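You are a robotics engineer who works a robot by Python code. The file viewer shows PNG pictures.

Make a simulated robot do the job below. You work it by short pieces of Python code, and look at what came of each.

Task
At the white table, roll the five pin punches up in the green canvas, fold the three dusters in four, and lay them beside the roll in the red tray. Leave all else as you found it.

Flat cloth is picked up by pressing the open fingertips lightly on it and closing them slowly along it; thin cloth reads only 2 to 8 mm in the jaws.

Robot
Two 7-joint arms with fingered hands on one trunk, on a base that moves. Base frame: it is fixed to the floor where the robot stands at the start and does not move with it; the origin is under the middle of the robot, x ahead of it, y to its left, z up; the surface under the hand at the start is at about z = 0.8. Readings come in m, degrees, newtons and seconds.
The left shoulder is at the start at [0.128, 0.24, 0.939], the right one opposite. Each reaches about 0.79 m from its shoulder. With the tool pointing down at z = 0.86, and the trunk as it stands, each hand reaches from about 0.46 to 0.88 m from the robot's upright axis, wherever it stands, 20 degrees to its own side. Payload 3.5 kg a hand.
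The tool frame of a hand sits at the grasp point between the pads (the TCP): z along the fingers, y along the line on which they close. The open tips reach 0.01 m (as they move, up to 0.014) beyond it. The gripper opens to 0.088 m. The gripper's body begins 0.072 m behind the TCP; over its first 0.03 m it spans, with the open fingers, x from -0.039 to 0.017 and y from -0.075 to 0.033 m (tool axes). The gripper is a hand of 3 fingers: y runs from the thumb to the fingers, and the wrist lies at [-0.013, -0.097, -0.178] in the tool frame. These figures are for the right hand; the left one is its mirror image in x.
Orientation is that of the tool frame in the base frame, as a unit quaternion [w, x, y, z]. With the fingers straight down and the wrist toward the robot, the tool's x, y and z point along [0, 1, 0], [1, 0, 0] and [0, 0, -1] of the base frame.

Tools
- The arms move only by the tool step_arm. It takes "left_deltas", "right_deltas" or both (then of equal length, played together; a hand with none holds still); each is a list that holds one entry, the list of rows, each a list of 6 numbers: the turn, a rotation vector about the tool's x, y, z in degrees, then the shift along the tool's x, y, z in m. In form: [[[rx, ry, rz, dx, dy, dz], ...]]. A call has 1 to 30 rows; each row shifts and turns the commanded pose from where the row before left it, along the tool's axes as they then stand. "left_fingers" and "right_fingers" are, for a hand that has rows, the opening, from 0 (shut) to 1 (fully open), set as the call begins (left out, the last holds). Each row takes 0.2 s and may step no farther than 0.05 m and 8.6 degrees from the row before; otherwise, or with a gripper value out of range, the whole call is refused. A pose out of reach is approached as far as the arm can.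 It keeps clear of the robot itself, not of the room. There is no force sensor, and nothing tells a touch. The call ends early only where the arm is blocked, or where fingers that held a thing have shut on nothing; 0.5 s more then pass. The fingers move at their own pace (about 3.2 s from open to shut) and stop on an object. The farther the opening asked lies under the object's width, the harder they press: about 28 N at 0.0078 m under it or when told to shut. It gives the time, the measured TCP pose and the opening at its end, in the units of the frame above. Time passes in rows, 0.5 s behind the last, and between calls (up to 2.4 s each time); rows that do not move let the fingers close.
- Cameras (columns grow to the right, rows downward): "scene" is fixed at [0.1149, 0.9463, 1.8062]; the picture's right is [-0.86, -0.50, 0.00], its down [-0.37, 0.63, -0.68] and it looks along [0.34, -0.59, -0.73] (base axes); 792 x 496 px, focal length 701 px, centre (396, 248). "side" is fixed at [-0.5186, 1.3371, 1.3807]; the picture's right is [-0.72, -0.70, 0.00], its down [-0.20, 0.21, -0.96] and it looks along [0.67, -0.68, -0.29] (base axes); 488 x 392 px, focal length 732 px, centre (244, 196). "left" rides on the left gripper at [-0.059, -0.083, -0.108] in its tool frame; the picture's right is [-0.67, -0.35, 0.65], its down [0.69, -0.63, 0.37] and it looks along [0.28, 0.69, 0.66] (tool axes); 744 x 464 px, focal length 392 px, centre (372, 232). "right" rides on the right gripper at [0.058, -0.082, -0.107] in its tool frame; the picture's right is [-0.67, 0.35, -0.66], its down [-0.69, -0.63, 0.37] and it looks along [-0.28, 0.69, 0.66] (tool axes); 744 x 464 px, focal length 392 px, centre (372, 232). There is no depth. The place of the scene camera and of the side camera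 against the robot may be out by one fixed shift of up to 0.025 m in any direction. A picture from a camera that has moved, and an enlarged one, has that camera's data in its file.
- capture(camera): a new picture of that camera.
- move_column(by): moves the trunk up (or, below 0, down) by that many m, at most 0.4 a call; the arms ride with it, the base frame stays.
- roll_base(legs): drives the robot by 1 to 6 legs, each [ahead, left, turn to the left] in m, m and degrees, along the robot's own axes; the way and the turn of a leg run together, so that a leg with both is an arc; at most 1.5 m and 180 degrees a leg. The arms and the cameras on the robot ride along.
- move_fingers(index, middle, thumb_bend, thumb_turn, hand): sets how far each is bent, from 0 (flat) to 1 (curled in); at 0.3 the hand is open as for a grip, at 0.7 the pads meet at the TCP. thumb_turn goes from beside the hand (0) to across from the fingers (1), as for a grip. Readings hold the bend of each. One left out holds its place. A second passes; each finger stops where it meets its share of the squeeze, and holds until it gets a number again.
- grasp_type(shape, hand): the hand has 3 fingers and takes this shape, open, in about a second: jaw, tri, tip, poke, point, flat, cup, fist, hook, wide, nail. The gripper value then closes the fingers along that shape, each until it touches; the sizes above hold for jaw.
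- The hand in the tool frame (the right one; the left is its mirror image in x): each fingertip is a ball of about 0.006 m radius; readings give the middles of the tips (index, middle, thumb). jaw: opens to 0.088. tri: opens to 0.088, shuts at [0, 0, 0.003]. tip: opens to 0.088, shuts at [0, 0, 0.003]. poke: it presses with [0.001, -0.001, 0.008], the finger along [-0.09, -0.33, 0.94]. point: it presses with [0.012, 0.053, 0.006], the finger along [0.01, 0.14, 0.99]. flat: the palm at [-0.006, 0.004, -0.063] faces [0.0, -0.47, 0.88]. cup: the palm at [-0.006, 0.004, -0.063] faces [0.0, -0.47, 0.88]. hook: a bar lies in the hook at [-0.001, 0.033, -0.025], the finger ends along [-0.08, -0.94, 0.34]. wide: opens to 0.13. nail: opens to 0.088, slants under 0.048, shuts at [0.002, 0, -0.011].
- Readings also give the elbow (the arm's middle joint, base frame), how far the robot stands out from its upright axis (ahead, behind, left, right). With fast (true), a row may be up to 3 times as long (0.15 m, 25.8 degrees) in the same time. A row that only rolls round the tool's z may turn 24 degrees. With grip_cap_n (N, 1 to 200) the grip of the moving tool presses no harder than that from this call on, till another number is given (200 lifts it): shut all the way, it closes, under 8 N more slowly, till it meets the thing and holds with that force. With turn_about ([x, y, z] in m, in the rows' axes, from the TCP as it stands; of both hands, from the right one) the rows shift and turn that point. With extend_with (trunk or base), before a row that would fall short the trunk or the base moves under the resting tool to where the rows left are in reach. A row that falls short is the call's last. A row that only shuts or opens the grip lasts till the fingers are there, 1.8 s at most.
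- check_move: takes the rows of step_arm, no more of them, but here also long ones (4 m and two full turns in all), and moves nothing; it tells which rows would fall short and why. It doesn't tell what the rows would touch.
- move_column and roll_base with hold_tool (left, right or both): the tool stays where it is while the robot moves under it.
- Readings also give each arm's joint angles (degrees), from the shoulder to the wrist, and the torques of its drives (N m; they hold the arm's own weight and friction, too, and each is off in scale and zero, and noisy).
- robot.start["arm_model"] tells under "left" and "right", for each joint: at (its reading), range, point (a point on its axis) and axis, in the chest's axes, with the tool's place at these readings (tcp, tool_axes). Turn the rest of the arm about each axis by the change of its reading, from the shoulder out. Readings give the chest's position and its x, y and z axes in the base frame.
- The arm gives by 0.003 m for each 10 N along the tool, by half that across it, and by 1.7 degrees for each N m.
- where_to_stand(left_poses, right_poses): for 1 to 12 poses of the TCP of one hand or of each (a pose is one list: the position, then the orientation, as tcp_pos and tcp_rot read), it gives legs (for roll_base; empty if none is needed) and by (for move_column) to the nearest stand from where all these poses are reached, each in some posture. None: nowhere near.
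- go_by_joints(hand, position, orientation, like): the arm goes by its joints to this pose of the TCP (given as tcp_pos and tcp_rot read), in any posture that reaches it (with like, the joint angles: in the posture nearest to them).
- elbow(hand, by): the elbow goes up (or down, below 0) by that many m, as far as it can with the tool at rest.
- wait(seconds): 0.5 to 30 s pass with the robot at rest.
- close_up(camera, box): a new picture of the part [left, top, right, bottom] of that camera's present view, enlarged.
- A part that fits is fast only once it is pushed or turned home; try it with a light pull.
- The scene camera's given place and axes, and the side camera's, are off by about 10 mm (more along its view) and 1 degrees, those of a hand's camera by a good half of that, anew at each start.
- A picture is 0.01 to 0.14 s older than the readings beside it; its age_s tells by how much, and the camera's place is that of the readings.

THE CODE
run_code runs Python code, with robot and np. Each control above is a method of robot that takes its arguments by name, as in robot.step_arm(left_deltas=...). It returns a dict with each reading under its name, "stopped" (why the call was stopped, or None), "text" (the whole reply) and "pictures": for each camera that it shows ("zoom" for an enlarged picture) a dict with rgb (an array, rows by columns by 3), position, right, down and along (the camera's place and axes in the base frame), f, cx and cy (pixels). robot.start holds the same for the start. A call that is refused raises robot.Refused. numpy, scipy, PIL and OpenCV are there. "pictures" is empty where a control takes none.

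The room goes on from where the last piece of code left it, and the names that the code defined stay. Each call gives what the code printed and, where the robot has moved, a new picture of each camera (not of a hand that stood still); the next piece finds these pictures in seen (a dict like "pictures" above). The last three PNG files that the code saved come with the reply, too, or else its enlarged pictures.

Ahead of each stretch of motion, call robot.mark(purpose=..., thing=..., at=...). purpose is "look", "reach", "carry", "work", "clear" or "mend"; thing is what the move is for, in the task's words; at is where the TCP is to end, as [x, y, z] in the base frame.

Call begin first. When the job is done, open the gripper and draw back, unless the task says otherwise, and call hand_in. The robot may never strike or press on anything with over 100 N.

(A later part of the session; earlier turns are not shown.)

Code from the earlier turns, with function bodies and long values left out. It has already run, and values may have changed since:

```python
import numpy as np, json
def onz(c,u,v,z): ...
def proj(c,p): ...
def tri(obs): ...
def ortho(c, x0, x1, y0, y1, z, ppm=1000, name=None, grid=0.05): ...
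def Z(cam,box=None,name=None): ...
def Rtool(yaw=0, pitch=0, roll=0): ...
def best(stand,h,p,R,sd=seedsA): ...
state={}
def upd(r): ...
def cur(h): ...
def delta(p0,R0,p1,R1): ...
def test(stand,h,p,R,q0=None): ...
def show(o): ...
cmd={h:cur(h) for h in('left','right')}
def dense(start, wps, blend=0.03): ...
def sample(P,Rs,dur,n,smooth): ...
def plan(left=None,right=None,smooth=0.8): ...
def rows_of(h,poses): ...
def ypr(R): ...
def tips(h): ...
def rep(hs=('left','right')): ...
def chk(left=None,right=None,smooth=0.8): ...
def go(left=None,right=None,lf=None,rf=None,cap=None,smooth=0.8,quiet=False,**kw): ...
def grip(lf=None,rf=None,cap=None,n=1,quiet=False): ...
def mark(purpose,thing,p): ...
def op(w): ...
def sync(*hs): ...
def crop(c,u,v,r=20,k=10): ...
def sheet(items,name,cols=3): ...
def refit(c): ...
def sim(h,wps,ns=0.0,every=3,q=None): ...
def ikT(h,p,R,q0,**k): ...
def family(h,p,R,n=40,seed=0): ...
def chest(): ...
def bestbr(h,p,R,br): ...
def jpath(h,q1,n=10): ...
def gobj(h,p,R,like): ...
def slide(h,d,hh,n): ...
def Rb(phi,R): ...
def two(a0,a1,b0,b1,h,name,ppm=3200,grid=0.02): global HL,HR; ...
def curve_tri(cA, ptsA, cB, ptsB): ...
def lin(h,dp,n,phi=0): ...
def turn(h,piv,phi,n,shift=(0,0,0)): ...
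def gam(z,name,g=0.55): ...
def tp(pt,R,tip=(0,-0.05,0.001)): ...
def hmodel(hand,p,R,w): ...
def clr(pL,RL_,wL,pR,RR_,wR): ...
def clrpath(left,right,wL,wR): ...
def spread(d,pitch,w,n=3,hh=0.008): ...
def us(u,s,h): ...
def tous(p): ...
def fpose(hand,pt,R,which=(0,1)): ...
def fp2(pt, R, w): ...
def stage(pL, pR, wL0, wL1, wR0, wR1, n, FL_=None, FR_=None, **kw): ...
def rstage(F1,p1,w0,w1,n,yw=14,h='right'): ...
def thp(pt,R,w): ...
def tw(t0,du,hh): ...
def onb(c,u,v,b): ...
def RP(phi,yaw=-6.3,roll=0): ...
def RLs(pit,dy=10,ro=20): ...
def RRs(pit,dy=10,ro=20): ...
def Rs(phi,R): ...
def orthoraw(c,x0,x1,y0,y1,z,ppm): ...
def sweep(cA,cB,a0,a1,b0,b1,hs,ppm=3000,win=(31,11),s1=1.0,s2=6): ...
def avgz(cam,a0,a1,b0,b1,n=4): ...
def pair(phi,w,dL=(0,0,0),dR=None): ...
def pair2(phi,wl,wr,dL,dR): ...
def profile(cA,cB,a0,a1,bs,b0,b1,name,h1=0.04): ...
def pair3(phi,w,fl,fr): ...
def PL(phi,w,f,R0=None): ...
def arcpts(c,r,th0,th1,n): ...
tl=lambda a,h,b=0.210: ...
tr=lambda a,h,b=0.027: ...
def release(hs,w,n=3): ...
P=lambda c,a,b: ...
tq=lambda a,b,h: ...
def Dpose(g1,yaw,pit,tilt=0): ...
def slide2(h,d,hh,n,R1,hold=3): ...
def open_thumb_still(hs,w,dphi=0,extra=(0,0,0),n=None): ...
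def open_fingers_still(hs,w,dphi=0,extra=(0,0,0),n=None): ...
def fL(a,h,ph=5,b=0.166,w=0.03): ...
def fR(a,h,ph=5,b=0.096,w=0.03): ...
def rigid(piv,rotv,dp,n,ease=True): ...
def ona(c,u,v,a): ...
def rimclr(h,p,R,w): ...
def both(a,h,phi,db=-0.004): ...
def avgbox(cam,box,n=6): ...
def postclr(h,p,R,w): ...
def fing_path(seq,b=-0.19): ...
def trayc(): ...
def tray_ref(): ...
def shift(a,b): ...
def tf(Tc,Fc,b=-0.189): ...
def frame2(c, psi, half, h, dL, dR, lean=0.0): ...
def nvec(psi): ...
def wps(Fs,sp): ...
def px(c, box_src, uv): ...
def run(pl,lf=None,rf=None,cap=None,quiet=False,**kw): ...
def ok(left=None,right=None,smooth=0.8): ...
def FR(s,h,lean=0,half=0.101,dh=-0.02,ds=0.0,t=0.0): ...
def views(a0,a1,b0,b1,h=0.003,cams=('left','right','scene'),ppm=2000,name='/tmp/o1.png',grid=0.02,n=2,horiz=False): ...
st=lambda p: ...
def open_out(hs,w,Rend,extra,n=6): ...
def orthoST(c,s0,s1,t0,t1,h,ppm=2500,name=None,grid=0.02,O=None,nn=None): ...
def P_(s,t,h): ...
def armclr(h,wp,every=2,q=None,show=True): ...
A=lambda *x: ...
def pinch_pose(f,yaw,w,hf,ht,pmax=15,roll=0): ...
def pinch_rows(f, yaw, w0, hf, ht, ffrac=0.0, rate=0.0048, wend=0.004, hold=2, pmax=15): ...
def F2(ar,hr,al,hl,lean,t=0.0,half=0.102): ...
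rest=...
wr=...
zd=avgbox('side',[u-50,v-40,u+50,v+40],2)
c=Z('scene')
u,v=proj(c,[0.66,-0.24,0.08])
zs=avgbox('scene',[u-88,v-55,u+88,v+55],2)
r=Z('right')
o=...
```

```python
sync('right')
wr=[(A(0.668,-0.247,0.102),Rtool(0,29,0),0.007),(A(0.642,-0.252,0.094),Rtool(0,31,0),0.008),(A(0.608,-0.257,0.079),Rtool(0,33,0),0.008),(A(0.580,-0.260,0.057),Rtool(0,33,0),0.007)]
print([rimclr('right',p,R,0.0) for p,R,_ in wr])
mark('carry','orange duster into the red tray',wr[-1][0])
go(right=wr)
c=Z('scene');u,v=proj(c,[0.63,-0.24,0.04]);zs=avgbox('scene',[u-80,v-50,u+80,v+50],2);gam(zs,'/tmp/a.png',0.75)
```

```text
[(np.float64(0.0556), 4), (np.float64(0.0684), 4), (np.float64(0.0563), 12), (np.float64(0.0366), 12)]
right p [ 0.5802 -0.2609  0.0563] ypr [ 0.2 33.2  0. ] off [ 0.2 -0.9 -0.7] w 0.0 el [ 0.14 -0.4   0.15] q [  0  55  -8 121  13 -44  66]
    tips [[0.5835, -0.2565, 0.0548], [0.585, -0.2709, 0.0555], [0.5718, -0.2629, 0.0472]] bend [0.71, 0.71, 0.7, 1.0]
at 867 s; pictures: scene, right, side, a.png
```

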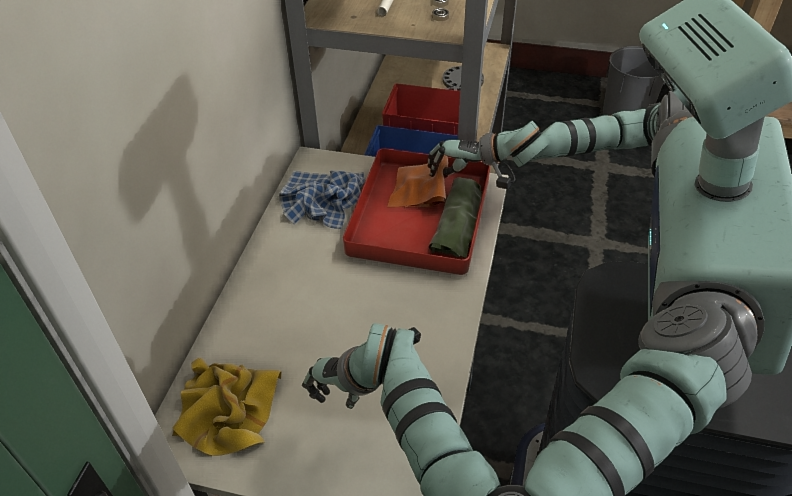

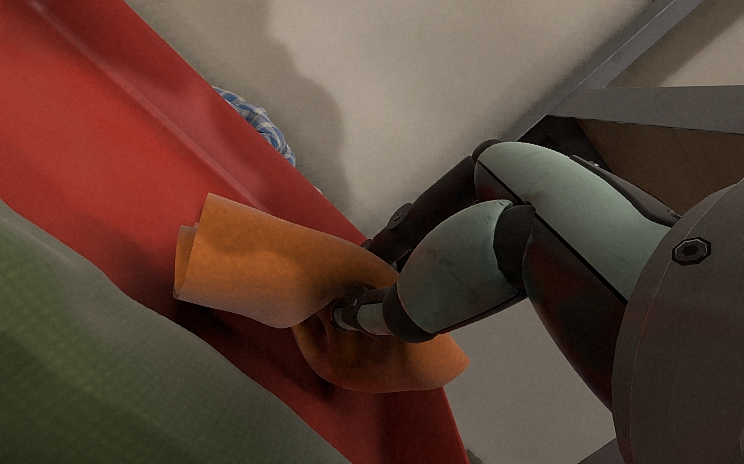

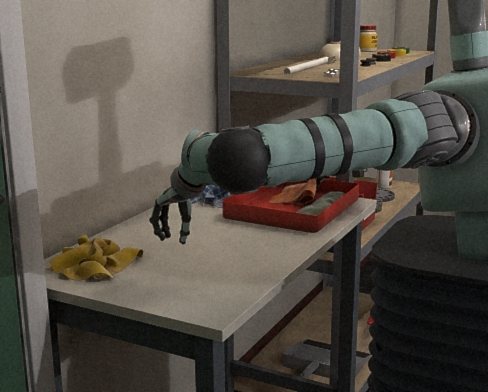

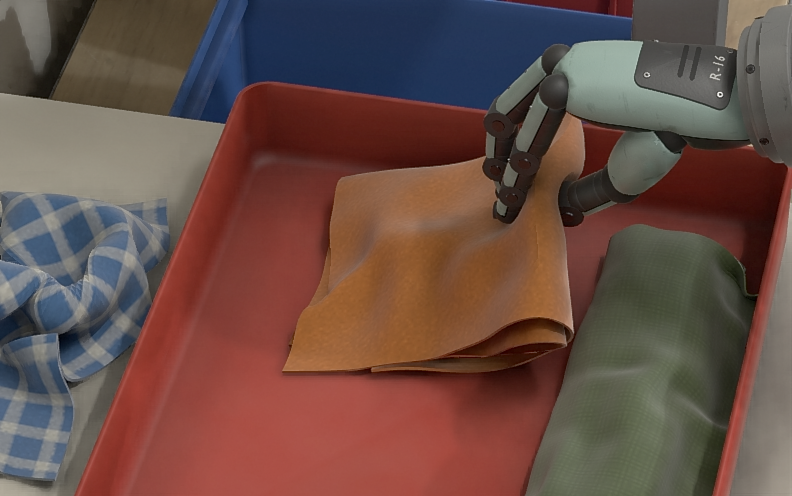

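```python
zs8=dict(zs,rgb=np.clip(zs['rgb'],0,255).astype('u1'))
ortho(zs8,0.46,0.74,-0.36,-0.10,0.008,2600,'/tmp/a.png',0.02)
print(onz(zs,283,372,0.008),onz(zs,338,178,0.016))
```

```text
[ 0.6663 -0.1878  0.008 ] [ 0.6721 -0.3092  0.016 ]
at 867 s; pictures: a.png
```

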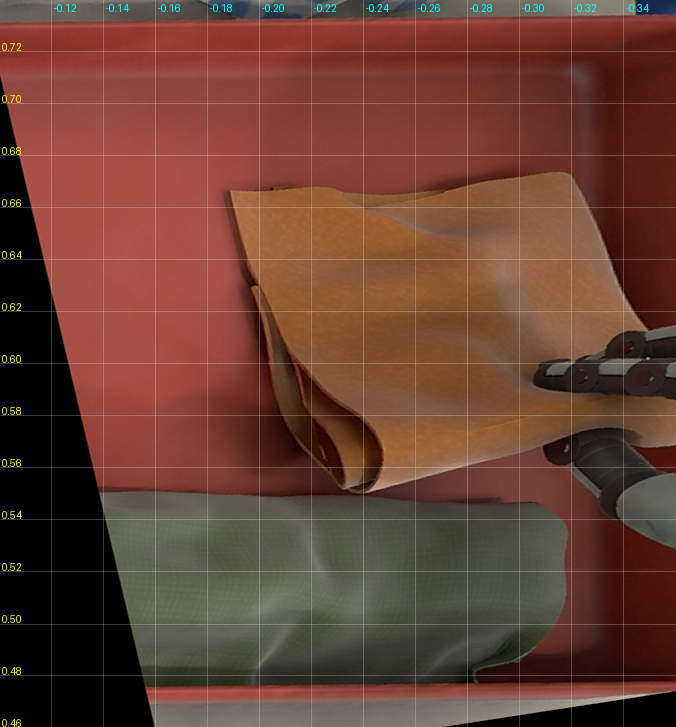

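```python
wr=[(A(0.591,-0.263,0.036),Rtool(0,26,0),0.006),(A(0.600,-0.264,0.0225),Rtool(0,18,0),0.005)]
print([rimclr('right',p,R,0.0) for p,R,_ in wr])
mark('carry','orange duster into the red tray',wr[-1][0])
go(right=wr)
mark('clear','orange duster',A(0.585,-0.264,0.03))
open_out(['right'],0.034,{'right':Rtool(0,-4,0)},(0.002,0,0.005),7)
c=Z('scene');u,v=proj(c,[0.63,-0.24,0.04]);zs=avgbox('scene',[u-80,v-50,u+80,v+50],2);gam(zs,'/tmp/a.png',0.75)
```

```text
[(np.float64(0.0282), 12), (np.float64(0.0327), 12)]
right p [ 0.6003 -0.2641  0.0221] ypr [ 0.2 18.4  0.1] off [ 0.3 -0.1 -0.4] w 0.0 el [ 0.2  -0.41  0.19] q [ 13  63 -19 113  34 -52  64]
    tips [[0.6024, -0.2603, 0.019], [0.6047, -0.274, 0.0201], [0.5898, -0.266, 0.0155]] bend [0.71, 0.71, 0.7, 1.0]
right p [ 0.5838 -0.2646  0.0296] ypr [-0.  -3.9  0.2] off [ 0.6 -0.6 -0.4] w 0.0331 el [ 0.25 -0.42  0.23] q [ 28  70 -28 109  69 -72  61]
    tips [[0.6058, -0.2593, 0.0241], [0.6062, -0.2747, 0.0251], [0.5591, -0.2646, 0.0289]] bend [0.54, 0.54, 0.55, 1.0]
at 871 s; pictures: scene, right, side, a.png
```

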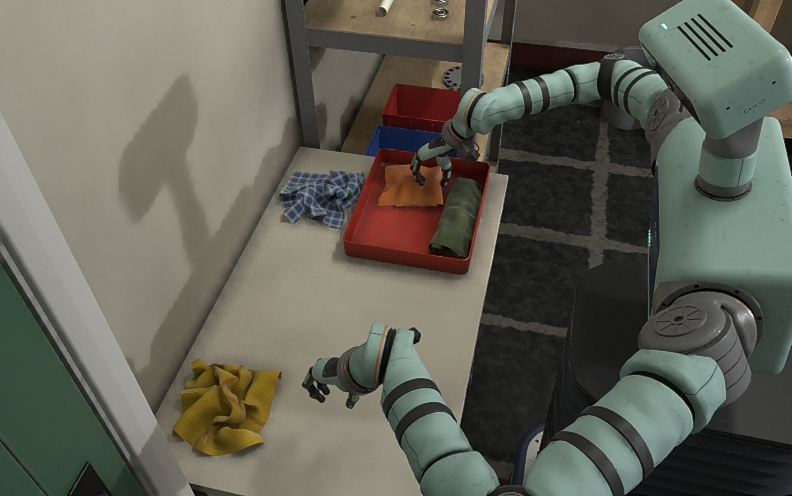

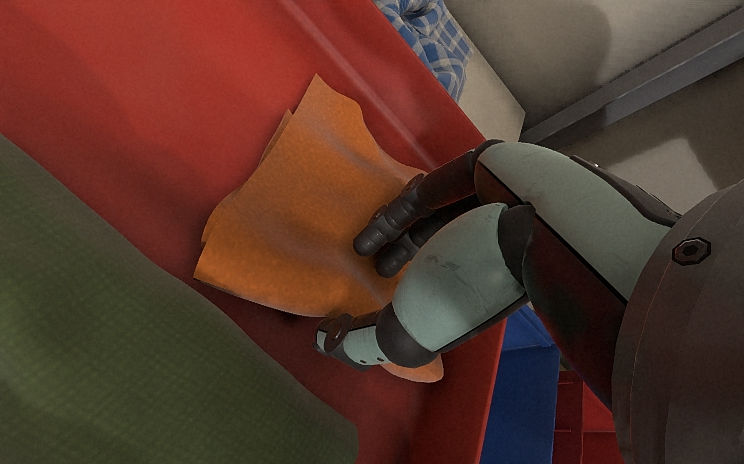

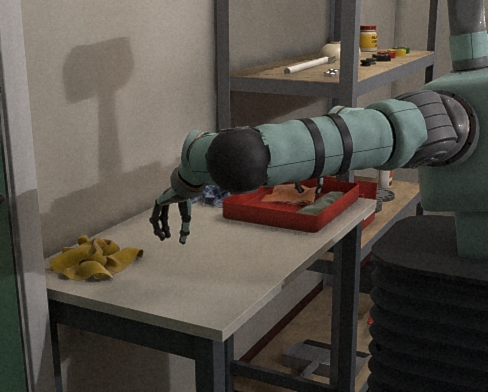

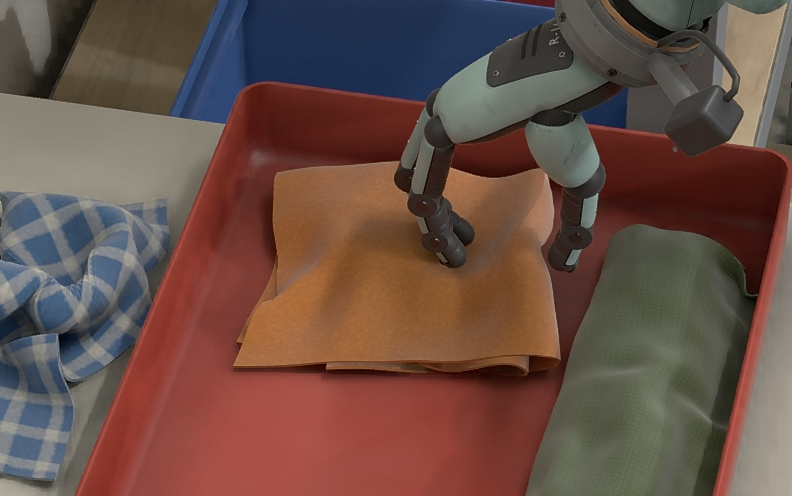

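```python
zs=avgz('scene',0.71,0.92,-0.31,-0.07,5);gam(zs,'/tmp/a.png',0.8)
zs8=dict(zs,rgb=np.clip(zs['rgb'],0,255).astype('u1'));ortho(zs8,0.69,0.93,-0.33,-0.05,0.008,3400,'/tmp/b.png',0.02)
zy=avgz('scene',0.70,0.92,0.23,0.44,5);gam(zy,'/tmp/c.png',0.8)
print({k:state[k] for k in state if 'stand' in k or 'out' in k or 'column' in k})
print(list(state.keys()))
```

```text
{'stands out': [0.58, 0.26, 0.55, 0.58], "left joints allow a turn about the tool's z of": [140.0, -70.0], "right joints allow a turn about the tool's z of": [70.0, -270.0], 'left hand out of reach, approached as far as the arm can': 'row 9 (row 9: the arm is stretched; short by 0.006 m and 0.0 degrees)'}
['stopped', 'clock', 'left_tcp_pos', 'left_tcp_rot', 'left_gripper_width', 'left_shape', 'left_bend', 'left_fingertips', 'left_joint angles', 'left_joint torques', 'left_elbow', 'right_tcp_pos', 'right_tcp_rot', 'right_gripper_width', 'right_shape', 'right_bend', 'right_fingertips', 'right_joint angles', 'right_joint torques', 'right_elbow', 'trunk travel left (down, up)', 'robot x, y, heading', 'stands out', 'chest position', 'chest axes', 'arm_model', "left joints allow a turn about the tool's z of", 'stopped in row 6 (left hand)', "right joints allow a turn about the tool's z of", 'stopped in row 5 (right hand)', 'left hand out of reach, approached as far as the arm can']
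at 871 s; pictures: a.png, b.png, c.png
```

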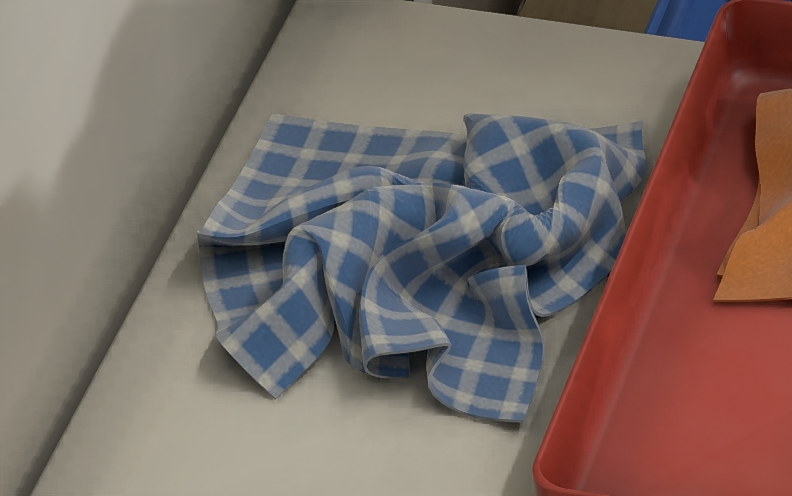

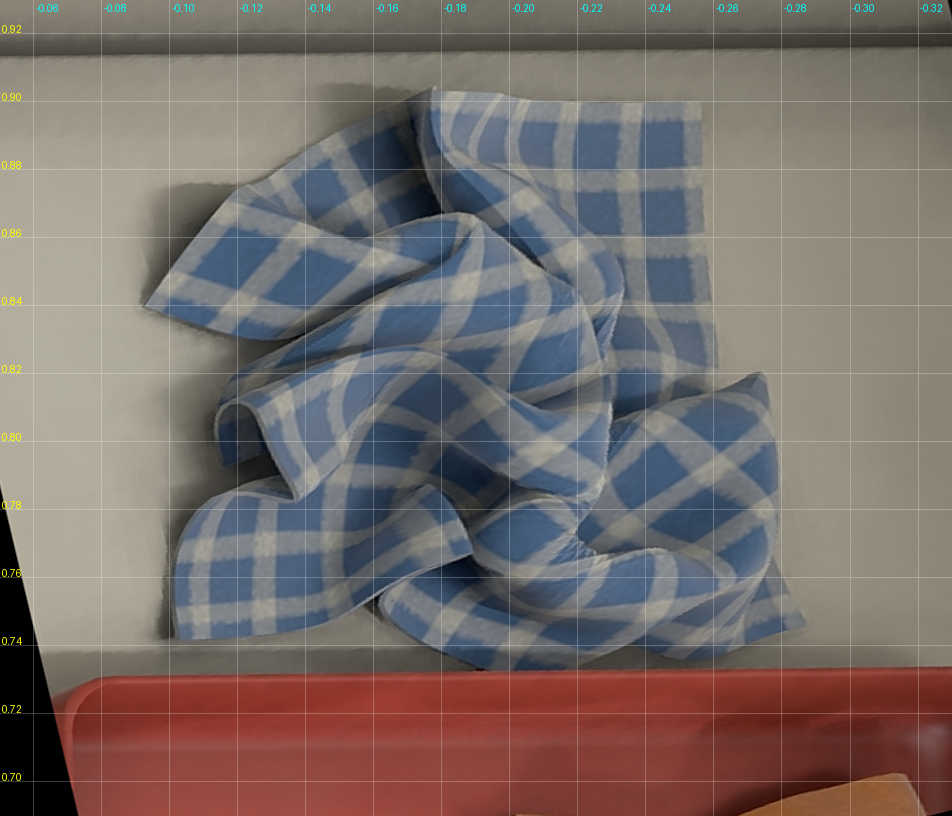

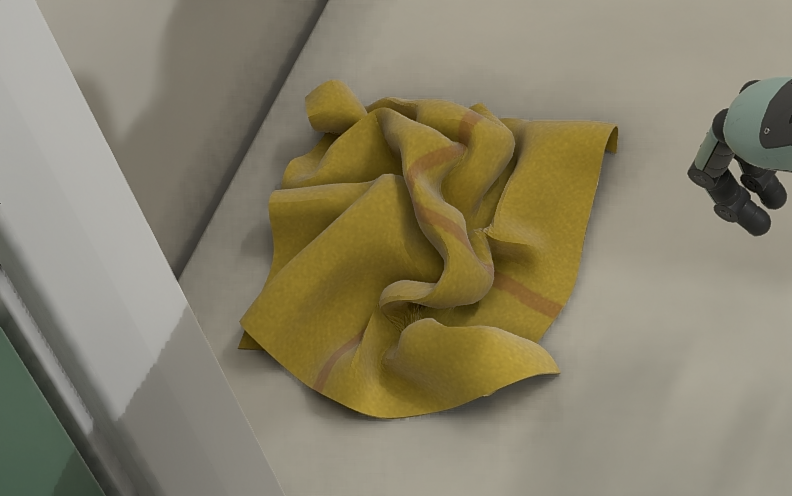

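```python
l=avgbox('left',[230,70,470,320],3);gam(l,'/tmp/a.png',0.7)
c=Z('side');u,v=proj(c,[0.79,0.33,0.02]);zd=avgbox('side',[u-60,v-48,u+60,v+48],6);gam(zd,'/tmp/b.png',0.65)
zy8=dict(zy,rgb=np.clip(zy['rgb'],0,255).astype('u1'));ortho(zy8,0.69,0.93,0.21,0.45,0.008,3400,'/tmp/c.png',0.02);
```

```text
at 871 s; pictures: a.png, b.png, c.png
```

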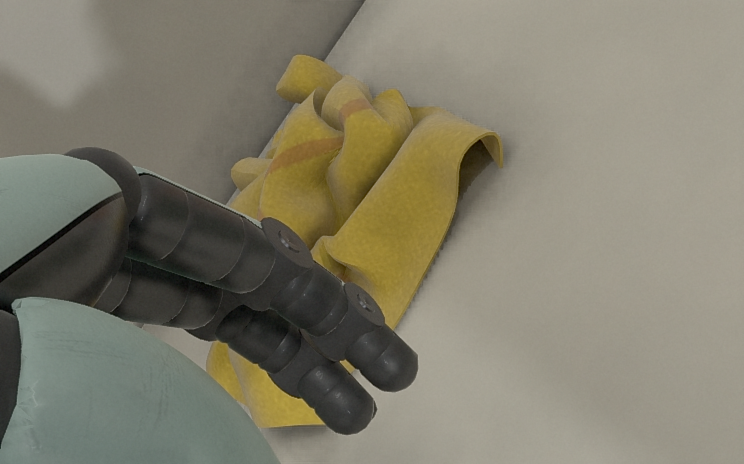

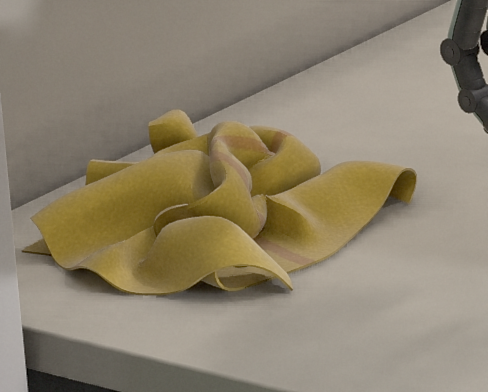

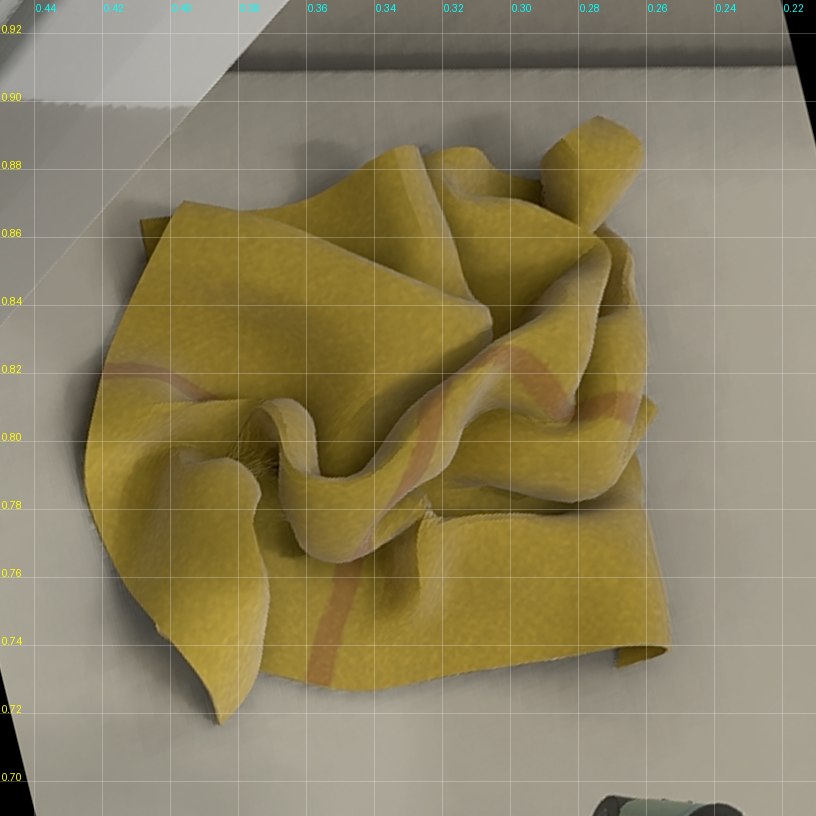

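```python
p,res=tri([(zy,560,373),(zd,293,290)]);print('Y1',np.round(p,4),res)
p,res=tri([(zy,487,396),(zd,218,272)]);print('loop top',np.round(p,4),res)
p,res=tri([(zy,617,152),(zd,407,203),(l,503,168)]);print('Y2',np.round(p,4),res)
sync('left','right')
pr_,Rr_=cmd['right']
wr=[(pr_+A(0.003,0.003,0.05),Rtool(0,0,0),0.014),(A(0.60,-0.17,0.125),Rtool(4,0,0),0.025),(A(0.585,-0.02,0.11),Rtool(14,0,0),0.028)]
wl=[(A(0.635,0.35,0.085),Rtool(-8,0,0),0.015),(A(0.675,0.375,0.07),Rtool(-3,0,0),0.015),(A(0.705,0.386,0.056),Rtool(0,0,0),0.012)]
ok(wl,wr);print(min(rimclr('right',p,R,0.034) for p,R in plan(wl,wr)['right']))
mark('reach','yellow duster (near left corner)',wl[-1][0])
go(wl,wr,lf=op(0.036))
l=avgbox('left',[200,120,520,420],3);gam(l,'/tmp/a.png',0.7)
c=Z('scene');u,v=proj(c,[0.63,-0.25,0.02]);zs=avgbox('scene',[u-66,v-41,u+66,v+41],3);gam(zs,'/tmp/b.png',0.75)
c=Z('side');u,v=proj(c,[0.745,0.385,0.015]);zd=avgbox('side',[u-41,v-33,u+41,v+33],6);gam(zd,'/tmp/c.png',0.65)
```

```text
Y1 [0.7189 0.3828 0.0025] [0.0002 0.0002]
loop top [0.7419 0.4083 0.0171] [0.0006 0.0006]
Y2 [0.7366 0.2639 0.0011] [0.0007 0.0014 0.0008]
15 rows: every row is in reach
left fingertips at the last pose, as now bent (base frame): [[0.59, 0.57, 0.854], [0.587, 0.583, 0.854], [0.548, 0.562, 0.854]]
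right fingertips at the last pose, as now bent (base frame): [[0.584, 0.16, 0.904], [0.592, 0.147, 0.906], [0.546, 0.132, 0.906]]
(np.float64(0.0498), 4)
left p [0.7053 0.3868 0.0565] ypr [-0.4  0.1  0.1] off [0.3 0.8 0.5] w 0.0342 el [0.36 0.54 0.3 ] q [ 68  65 -67  87  72 -59  65]
    tips [[0.7287, 0.3812, 0.0536], [0.7296, 0.3957, 0.0524], [0.6806, 0.3867, 0.0535]] bend [0.54, 0.53, 0.55, 1.0]
right p [ 0.5845 -0.0188  0.1091] ypr [14.   0.2 -0.1] off [-0.5  1.2 -0.9] w 0.0331 el [ 0.38 -0.31  0.22] q [  58   47  -46  119   72 -103   88]
    tips [[0.6049, -0.0083, 0.1052], [0.6089, -0.0231, 0.1063], [0.5606, -0.0247, 0.1066]] bend [0.54, 0.54, 0.55, 1.0]
at 875 s; pictures: scene, right, left, side, a.png, b.png, c.png
```

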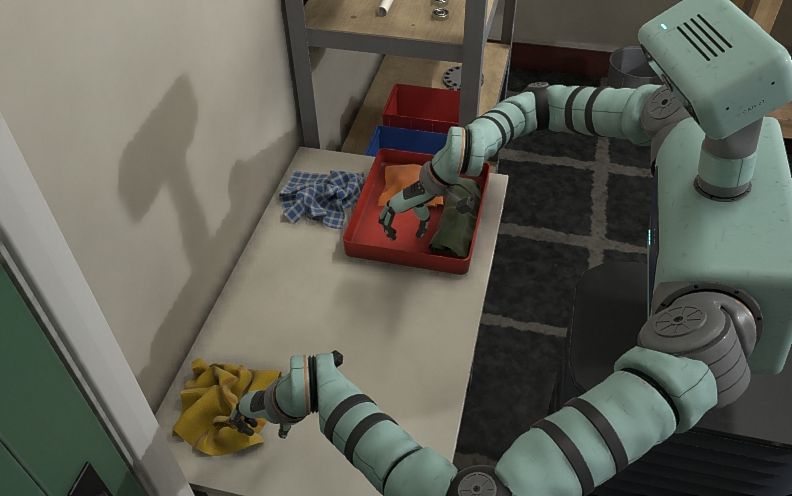

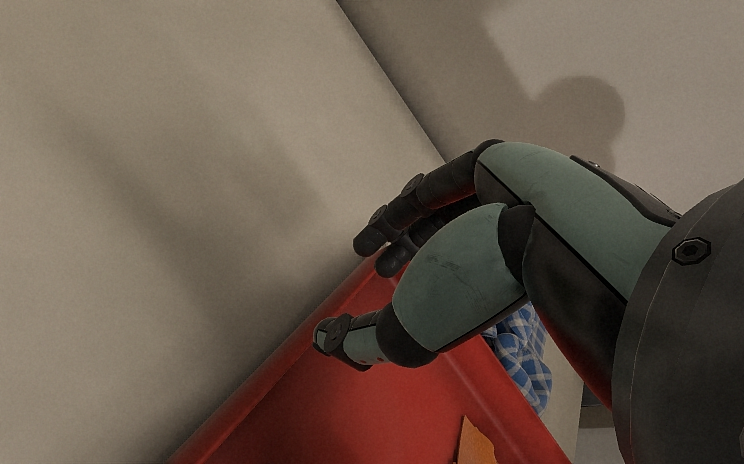

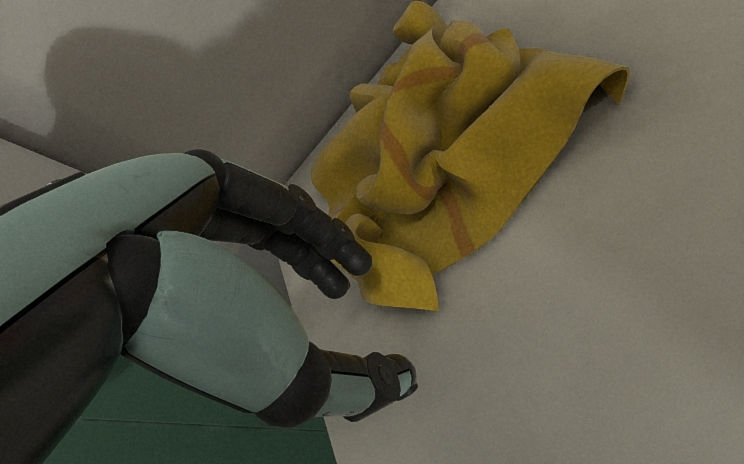

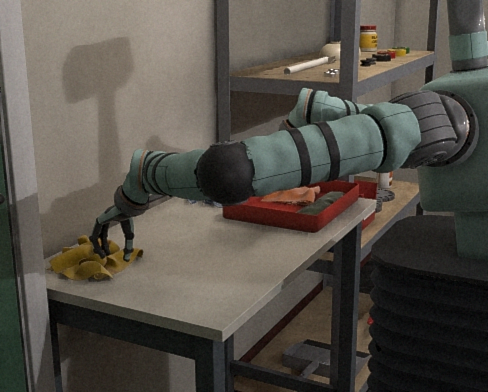

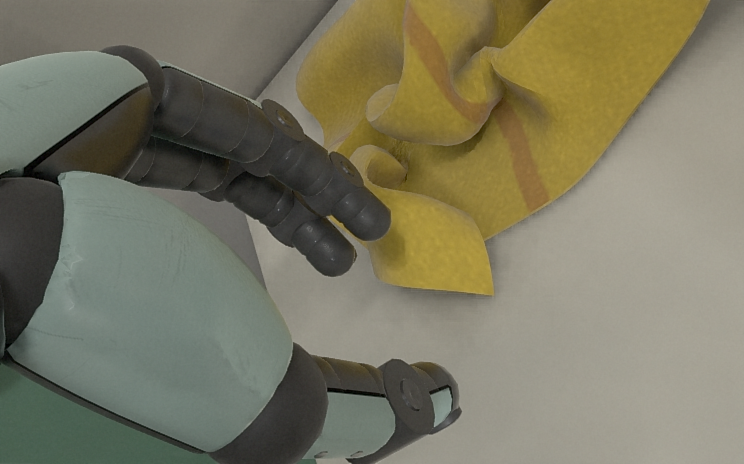

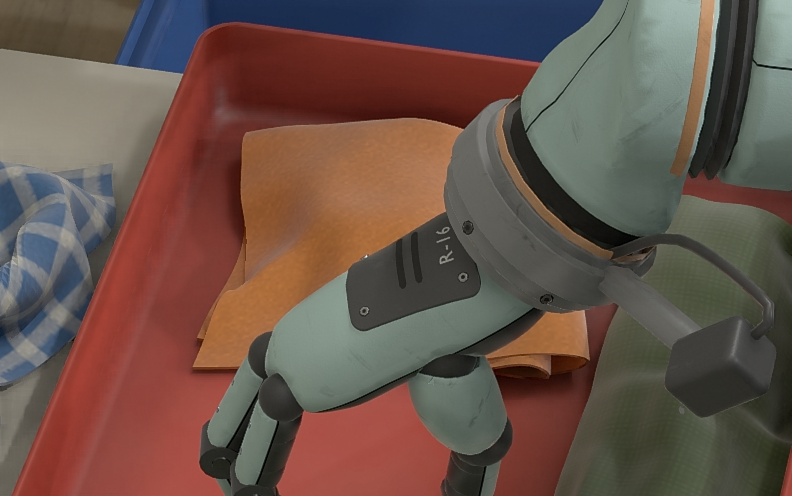

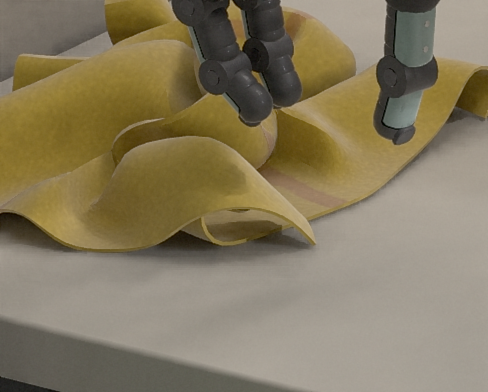

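```python
print(tri([(l,493,295),(zd,315,246),(zy,560,373)]))
for uv in ((491,270),(487,245),(475,222),(455,207)):
    print(uv,[(np.round(onz(l,*uv,hh),3).tolist(),np.round(proj(zd,onz(l,*uv,hh))).tolist(),np.round(proj(zy,onz(l,*uv,hh))).tolist()) for hh in (0.006,0.012,0.018,0.024)])
print('bottom edge',[np.round(onz(l,*uv,0.002),3) for uv in ((490,238),(550,203),(590,168))])
sim('left',[(A(0.735,0.385,0.015),Rtool(30,18,0),0.02)],every=5)
```

```text
(array([0.7196, 0.382 , 0.0012]), array([0.0002, 0.0005, 0.0004]))
(491, 270) [([0.724, 0.376, 0.006], [316.0, 224.0], [554.0, 355.0]), ([0.72, 0.374, 0.012], [329.0, 208.0], [562.0, 346.0]), ([0.716, 0.372, 0.018], [341.0, 191.0], [570.0, 337.0]), ([0.712, 0.37, 0.024], [354.0, 174.0], [578.0, 329.0])]
(487, 245) [([0.731, 0.373, 0.006], [304.0, 217.0], [541.0, 345.0]), ([0.727, 0.371, 0.012], [317.0, 200.0], [549.0, 336.0]), ([0.723, 0.369, 0.018], [330.0, 184.0], [558.0, 328.0]), ([0.719, 0.367, 0.024], [342.0, 167.0], [566.0, 320.0])]
(475, 222) [([0.741, 0.372, 0.006], [282.0, 210.0], [522.0, 338.0]), ([0.736, 0.37, 0.012], [296.0, 194.0], [531.0, 330.0]), ([0.732, 0.368, 0.018], [309.0, 178.0], [540.0, 322.0]), ([0.727, 0.366, 0.024], [323.0, 162.0], [549.0, 314.0])]
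(455, 207) [([0.752, 0.375, 0.006], [251.0, 208.0], [498.0, 339.0]), ([0.746, 0.373, 0.012], [266.0, 192.0], [508.0, 331.0]), ([0.741, 0.371, 0.018], [281.0, 176.0], [518.0, 323.0]), ([0.736, 0.369, 0.024], [296.0, 159.0], [528.0, 315.0])]
bottom edge [array([0.735, 0.372, 0.002]), array([0.73 , 0.35 , 0.002]), array([0.729, 0.334, 0.002])]
0 [0.71 0.39 0.05] err 0.000 m 58 [ 68  64 -67  86  69 -59  68] el [0.37 0.54 0.29] wr [0.61 0.39 0.23]
5 [0.73 0.39 0.02] err 0.000 m 58 [ 62  51 -66  83  39 -80 114] el [0.38 0.5  0.24] wr [0.6  0.33 0.16]
6 [0.74 0.38 0.02] err 0.000 m 56 [ 62  50 -66  82  38 -81 116] el [0.38 0.49 0.23] wr [0.6  0.32 0.15]
at 875 s; pictures: none, as the robot has not moved
```

```python
sync('left');yw=-28;R0=Rtool(yw,25,0);d=np.r_[nvec(yw)[:2],0]
t0=A(0.712,0.4075,0.0072)
p0=np.array(thp(t0,R0,0.035));print(p0)
mark('reach','yellow duster (near left corner)',p0)
go(left=[(p0+A(-0.004,0.002,0.018),Rtool(yw,22,0),0.01),(p0,R0,0.005)])
rows=[]
for i in range(10):
    w=max(0.0,0.035-0.0048*(i+1));k=min(1,(i+1)/4);up=0.0025*np.clip((i-3)/3,0,1)
    rows.append((np.array(thp(t0+d*0.0205*k+A(0,0,up),R0,w)),R0))
run({'left':rows},lf=0,cap=7)
c=Z('side');u,v=proj(c,[0.745,0.385,0.015]);zd=avgbox('side',[u-41,v-33,u+41,v+33],3);gam(zd,'/tmp/c.png',0.65)
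p=cmd['left'][0]+A(-0.015,0,0.035)
mark('work','yellow duster (lift by its corner)',p)
try: go(left=[(p,Rtool(yw,12,0),0.007)])
except RuntimeError as e: print(e)
l=avgbox('left',[200,150,560,440],2);gam(l,'/tmp/a.png',0.7)
c=Z('side');u,v=proj(c,[0.745,0.385,0.03]);zd=avgbox('side',[u-50,v-40,u+50,v+40],3);gam(zd,'/tmp/b.png',0.65)
```

```text
[0.7298 0.3981 0.0201]
left p [0.7295 0.399  0.0206] ypr [-27.4  24.8  -0. ] off [-0.3  1.   0.5] w 0.0342 el [0.33 0.55 0.24] q [ 51  63 -57  75 111 -13 -30]
    tips [[0.7469, 0.3839, 0.0278], [0.7547, 0.3962, 0.027], [0.7106, 0.4086, 0.0075]] bend [0.54, 0.53, 0.55, 1.0]
left p [0.7334 0.3965 0.0158] ypr [-27.4  24.8  -0. ] off [-0.5  0.7  0.6] w 0.0 el [0.33 0.55 0.23] q [ 50  61 -56  73 111 -14 -32]
    tips [[0.7332, 0.3886, 0.0126], [0.7414, 0.4033, 0.0117], [0.7309, 0.3992, 0.0098]] bend [0.7, 0.7, 0.32, 1.0]
left p [0.7187 0.3971 0.0504] ypr [-27.7  12.1   0.1] off [-0.1  1.3  0.2] w 0.0 el [0.35 0.56 0.31] q [ 70  70 -78  80 102 -22  -2]
    tips [[0.7176, 0.3899, 0.0478], [0.7249, 0.4052, 0.0456], [0.7176, 0.3989, 0.0476]] bend [0.7, 0.71, 0.32, 1.0]
at 882 s; pictures: scene, left, side, c.png, a.png, b.png
```

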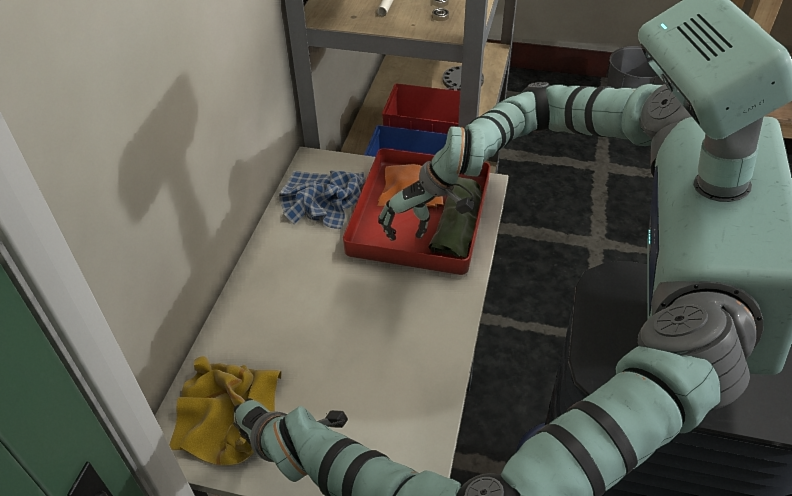

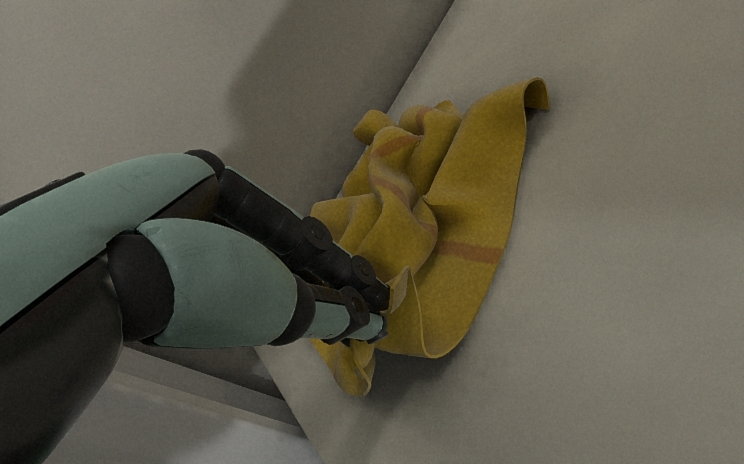

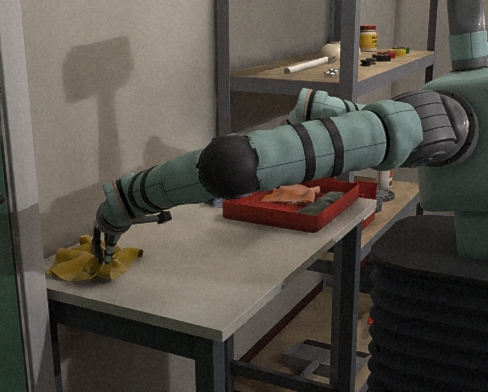

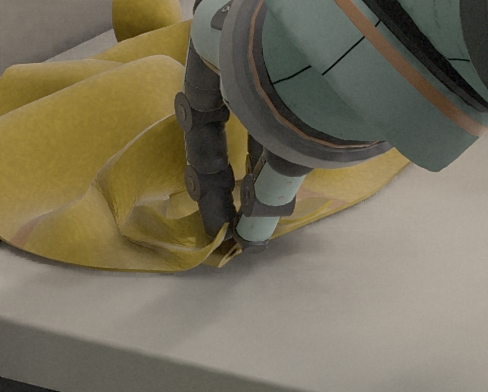

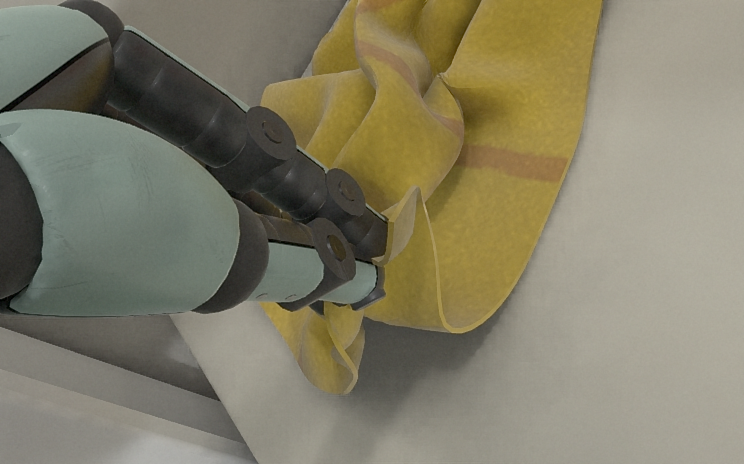

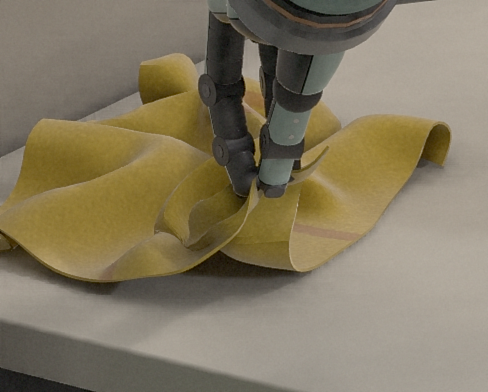

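```python
sync('left','right')
wl=[(A(0.66,0.375,0.05),Rtool(-25,8,0),0.012),(A(0.60,0.345,0.045),Rtool(-22,4,0),0.014),(A(0.55,0.325,0.04),Rtool(-20,0,0),0.012)]
wr=[(A(0.59,0.02,0.11),Rtool(20,0,0),0.02),(A(0.595,0.06,0.10),Rtool(28,3,0),0.02),(A(0.60,0.10,0.09),Rtool(35,6,0),0.02)]
ok(wl,wr);print(clrpath(wl,wr,0,0.034));sim('left',wl,every=6)
mark('carry','yellow duster (to the free part of the table)',wl[-1][0])
go(wl,wr)
o=views(0.52,0.86,0.12,0.46,0.008,cams=('scene','right'),ppm=2400,name='/tmp/a.png',horiz=True)
c=Z('side');u,v=proj(c,[0.66,0.30,0.02]);zd=avgbox('side',[u-70,v-56,u+70,v+56],3);gam(zd,'/tmp/b.png',0.65)
```

```text
17 rows: every row is in reach
left fingertips at the last pose, as now bent (base frame): [[0.439, 0.458, 0.837], [0.439, 0.475, 0.835], [0.436, 0.466, 0.837]]
right fingertips at the last pose, as now bent (base frame): [[0.559, 0.284, 0.887], [0.57, 0.274, 0.888], [0.533, 0.244, 0.885]]
(np.float64(0.168), 12, 12)
0 [0.72 0.4  0.05] err 0.000 m 62 [ 70  69 -78  79 102 -22  -2] el [0.35 0.55 0.31] wr [0.6  0.47 0.2 ]
6 [0.65 0.37 0.05] err 0.000 m 45 [ 71  76 -82  99  69 -28  40] el [0.33 0.57 0.33] wr [0.55 0.43 0.21]
12 [0.58 0.34 0.04] err 0.000 m 28 [ 66  79 -78 116  57 -44  65] el [0.31 0.58 0.33] wr [0.49 0.39 0.22]
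16 [0.55 0.32 0.04] err 0.000 m 21 [ 65  79 -77 123  56 -51  74] el [0.31 0.59 0.33] wr [0.46 0.37 0.22]
left p [0.5497 0.3241 0.0403] ypr [-20.    0.1  -0.2] off [-0.3 -0.9  0.3] w 0.0 el [0.31 0.59 0.33] q [ 64  80 -76 124  56 -52  74]
    tips [[0.5488, 0.318, 0.0371], [0.5537, 0.3333, 0.0352], [0.5502, 0.3267, 0.0368]] bend [0.71, 0.71, 0.32, 1.0]
right p [0.5993 0.0991 0.0889] ypr [34.8  5.7 -0. ] off [-0.7 -0.9 -1.1] w 0.0331 el [ 0.41 -0.24  0.19] q [ 62  32 -51 106  61 -86  65]
    tips [[0.6149, 0.1165, 0.0872], [0.6238, 0.1039, 0.0883], [0.5794, 0.0853, 0.0841]] bend [0.54, 0.54, 0.55, 1.0]
at 886 s; pictures: scene, right, left, side, a.png, b.png
```

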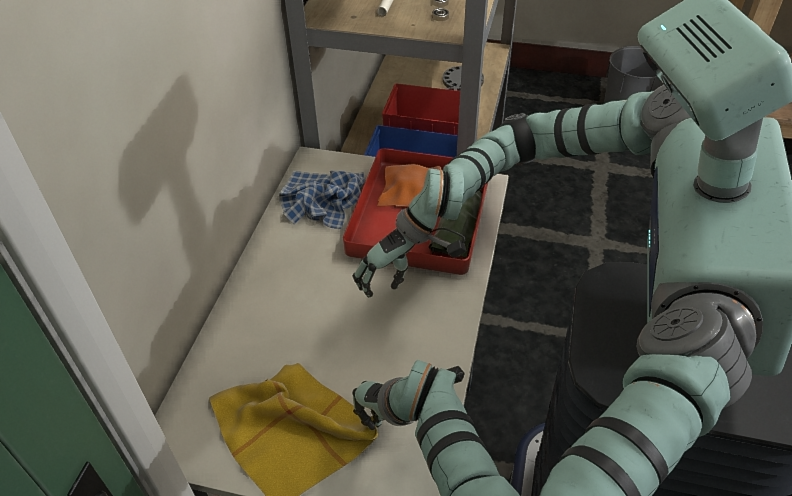

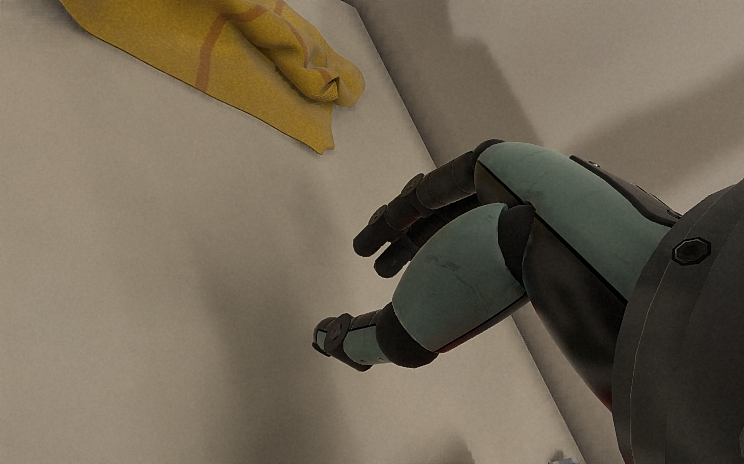

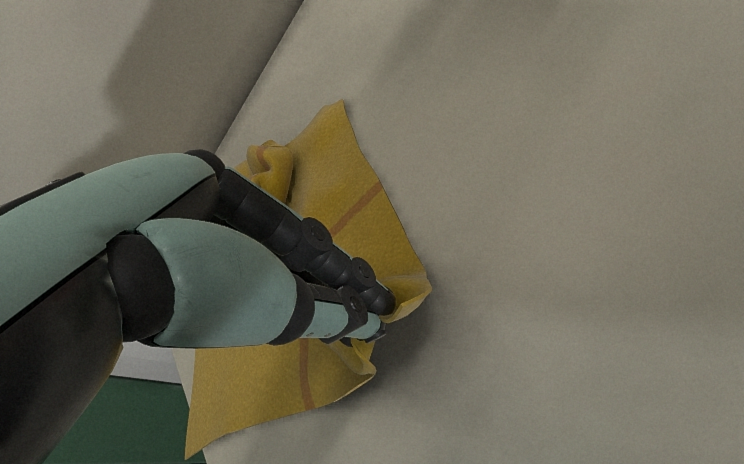

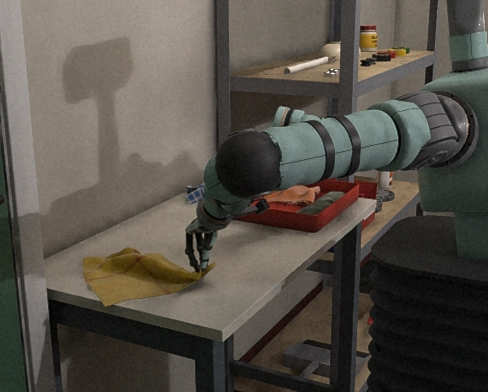

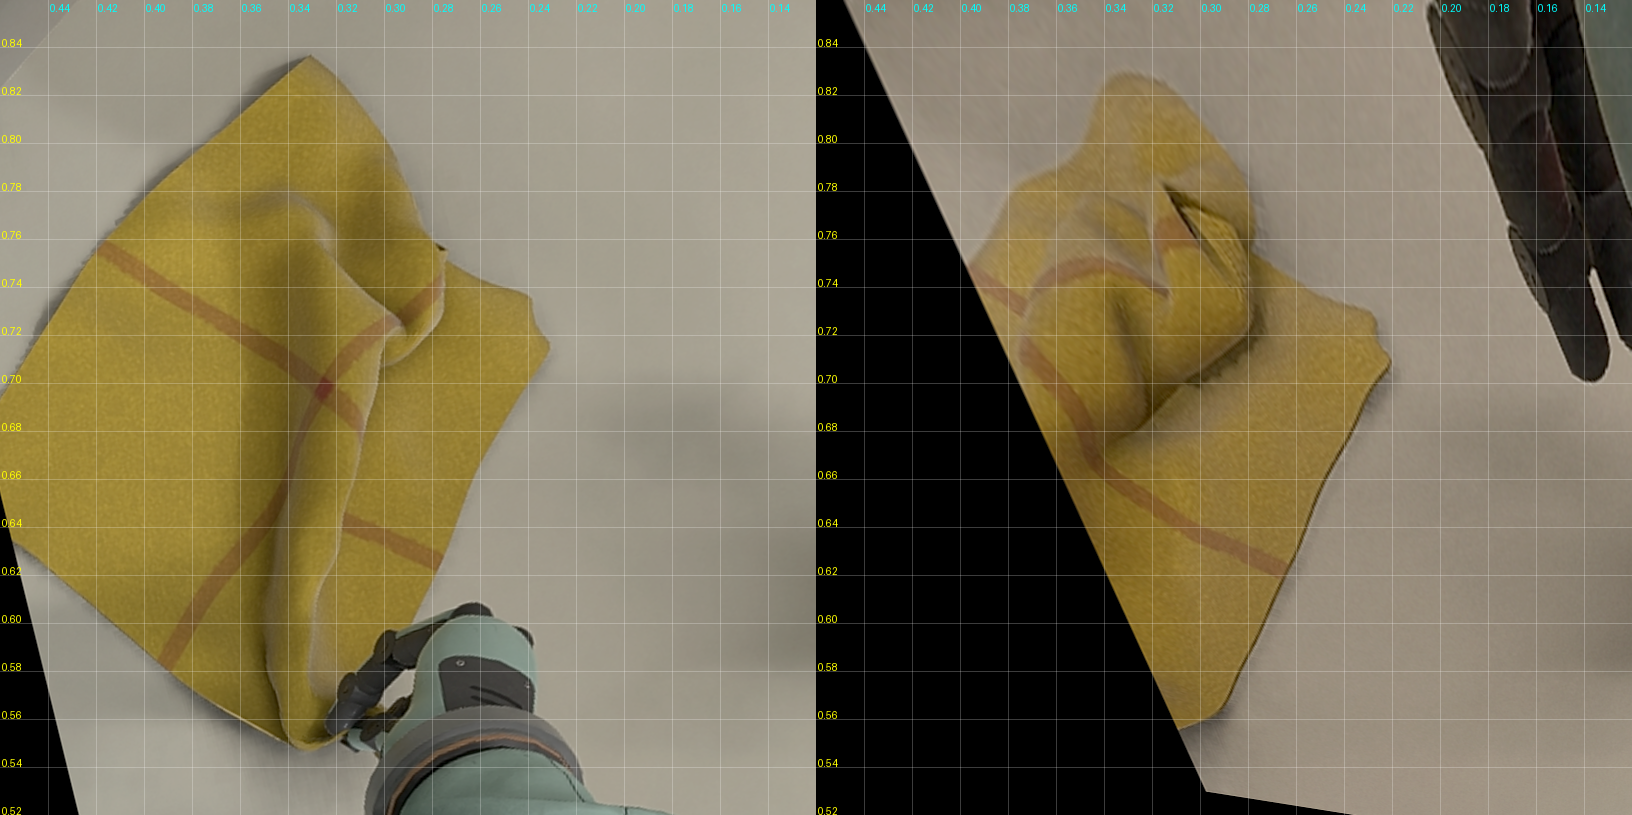

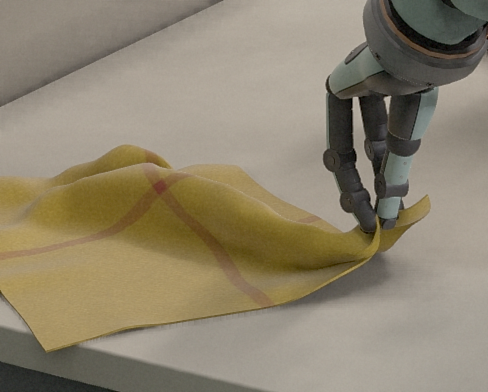

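```python
for p,y in (((0.70,0.252,0.009),55),((0.70,0.252,0.009),40),((0.67,0.21,0.009),60),((0.66,0.18,0.009),70)):
    q,o=armclr('right',[(A(*p),Rtool(y,0,0),0.03)],show=False);print(p,y,np.round(q),o[-1])
    print('   clr',clr(*cmd['left'],0,A(*p),Rtool(y,0,0),0.036),clr(A(0.52,0.25,0.04),Rtool(-20,0,0),0,A(*p),Rtool(y,0,0),0.036),clr(A(0.52,0.25,0.04),Rtool(-45,0,0),0,A(*p),Rtool(y,0,0),0.036))
```

```text
(0.7, 0.252, 0.009) 55 [ 89. -14. -50.   4.  89. -48. -17.] [0.024  2.3938 0.3522 0.473 ]
   clr (np.float64(0.067), 7, 12) (np.float64(0.028), 7, 12) (np.float64(0.028), 7, 12)
(0.7, 0.252, 0.009) 40 [ 86. -10. -55.  17.  70. -48.  17.] [ 0.0108 12.5327  0.3326  0.488 ]
   clr (np.float64(0.041), 7, 12) (np.float64(0.016), 7, 12) (np.float64(0.02), 7, 12)
(0.67, 0.21, 0.009) 60 [ 76.   5. -54.  44.  80. -59.   1.] [ 0.     27.529   0.2449  0.427 ]
   clr (np.float64(0.102), 6, 7) (np.float64(0.045), 7, 12) (np.float64(0.038), 7, 12)
(0.66, 0.18, 0.009) 70 [ 73.  10. -53.  51.  90. -63. -10.] [ 0.     33.3317  0.2123  0.392 ]
   clr (np.float64(0.111), 6, 6) (np.float64(0.087), 7, 12) (np.float64(0.079), 7, 12)
at 886 s; pictures: none, as the robot has not moved
```

```python
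s=Z('scene',[400,200,792,496],'/tmp/a.png');d_=Z('side',[150,180,488,392],'/tmp/b.png')
print(state['robot x, y, heading'],state['trunk travel left (down, up)'],state['stands out'])
```

```text
[0.0546, 0.1045, 16.2] [-0.213, 0.241] [0.57, 0.26, 0.57, 0.39]
at 886 s; pictures: a.png, b.png
```

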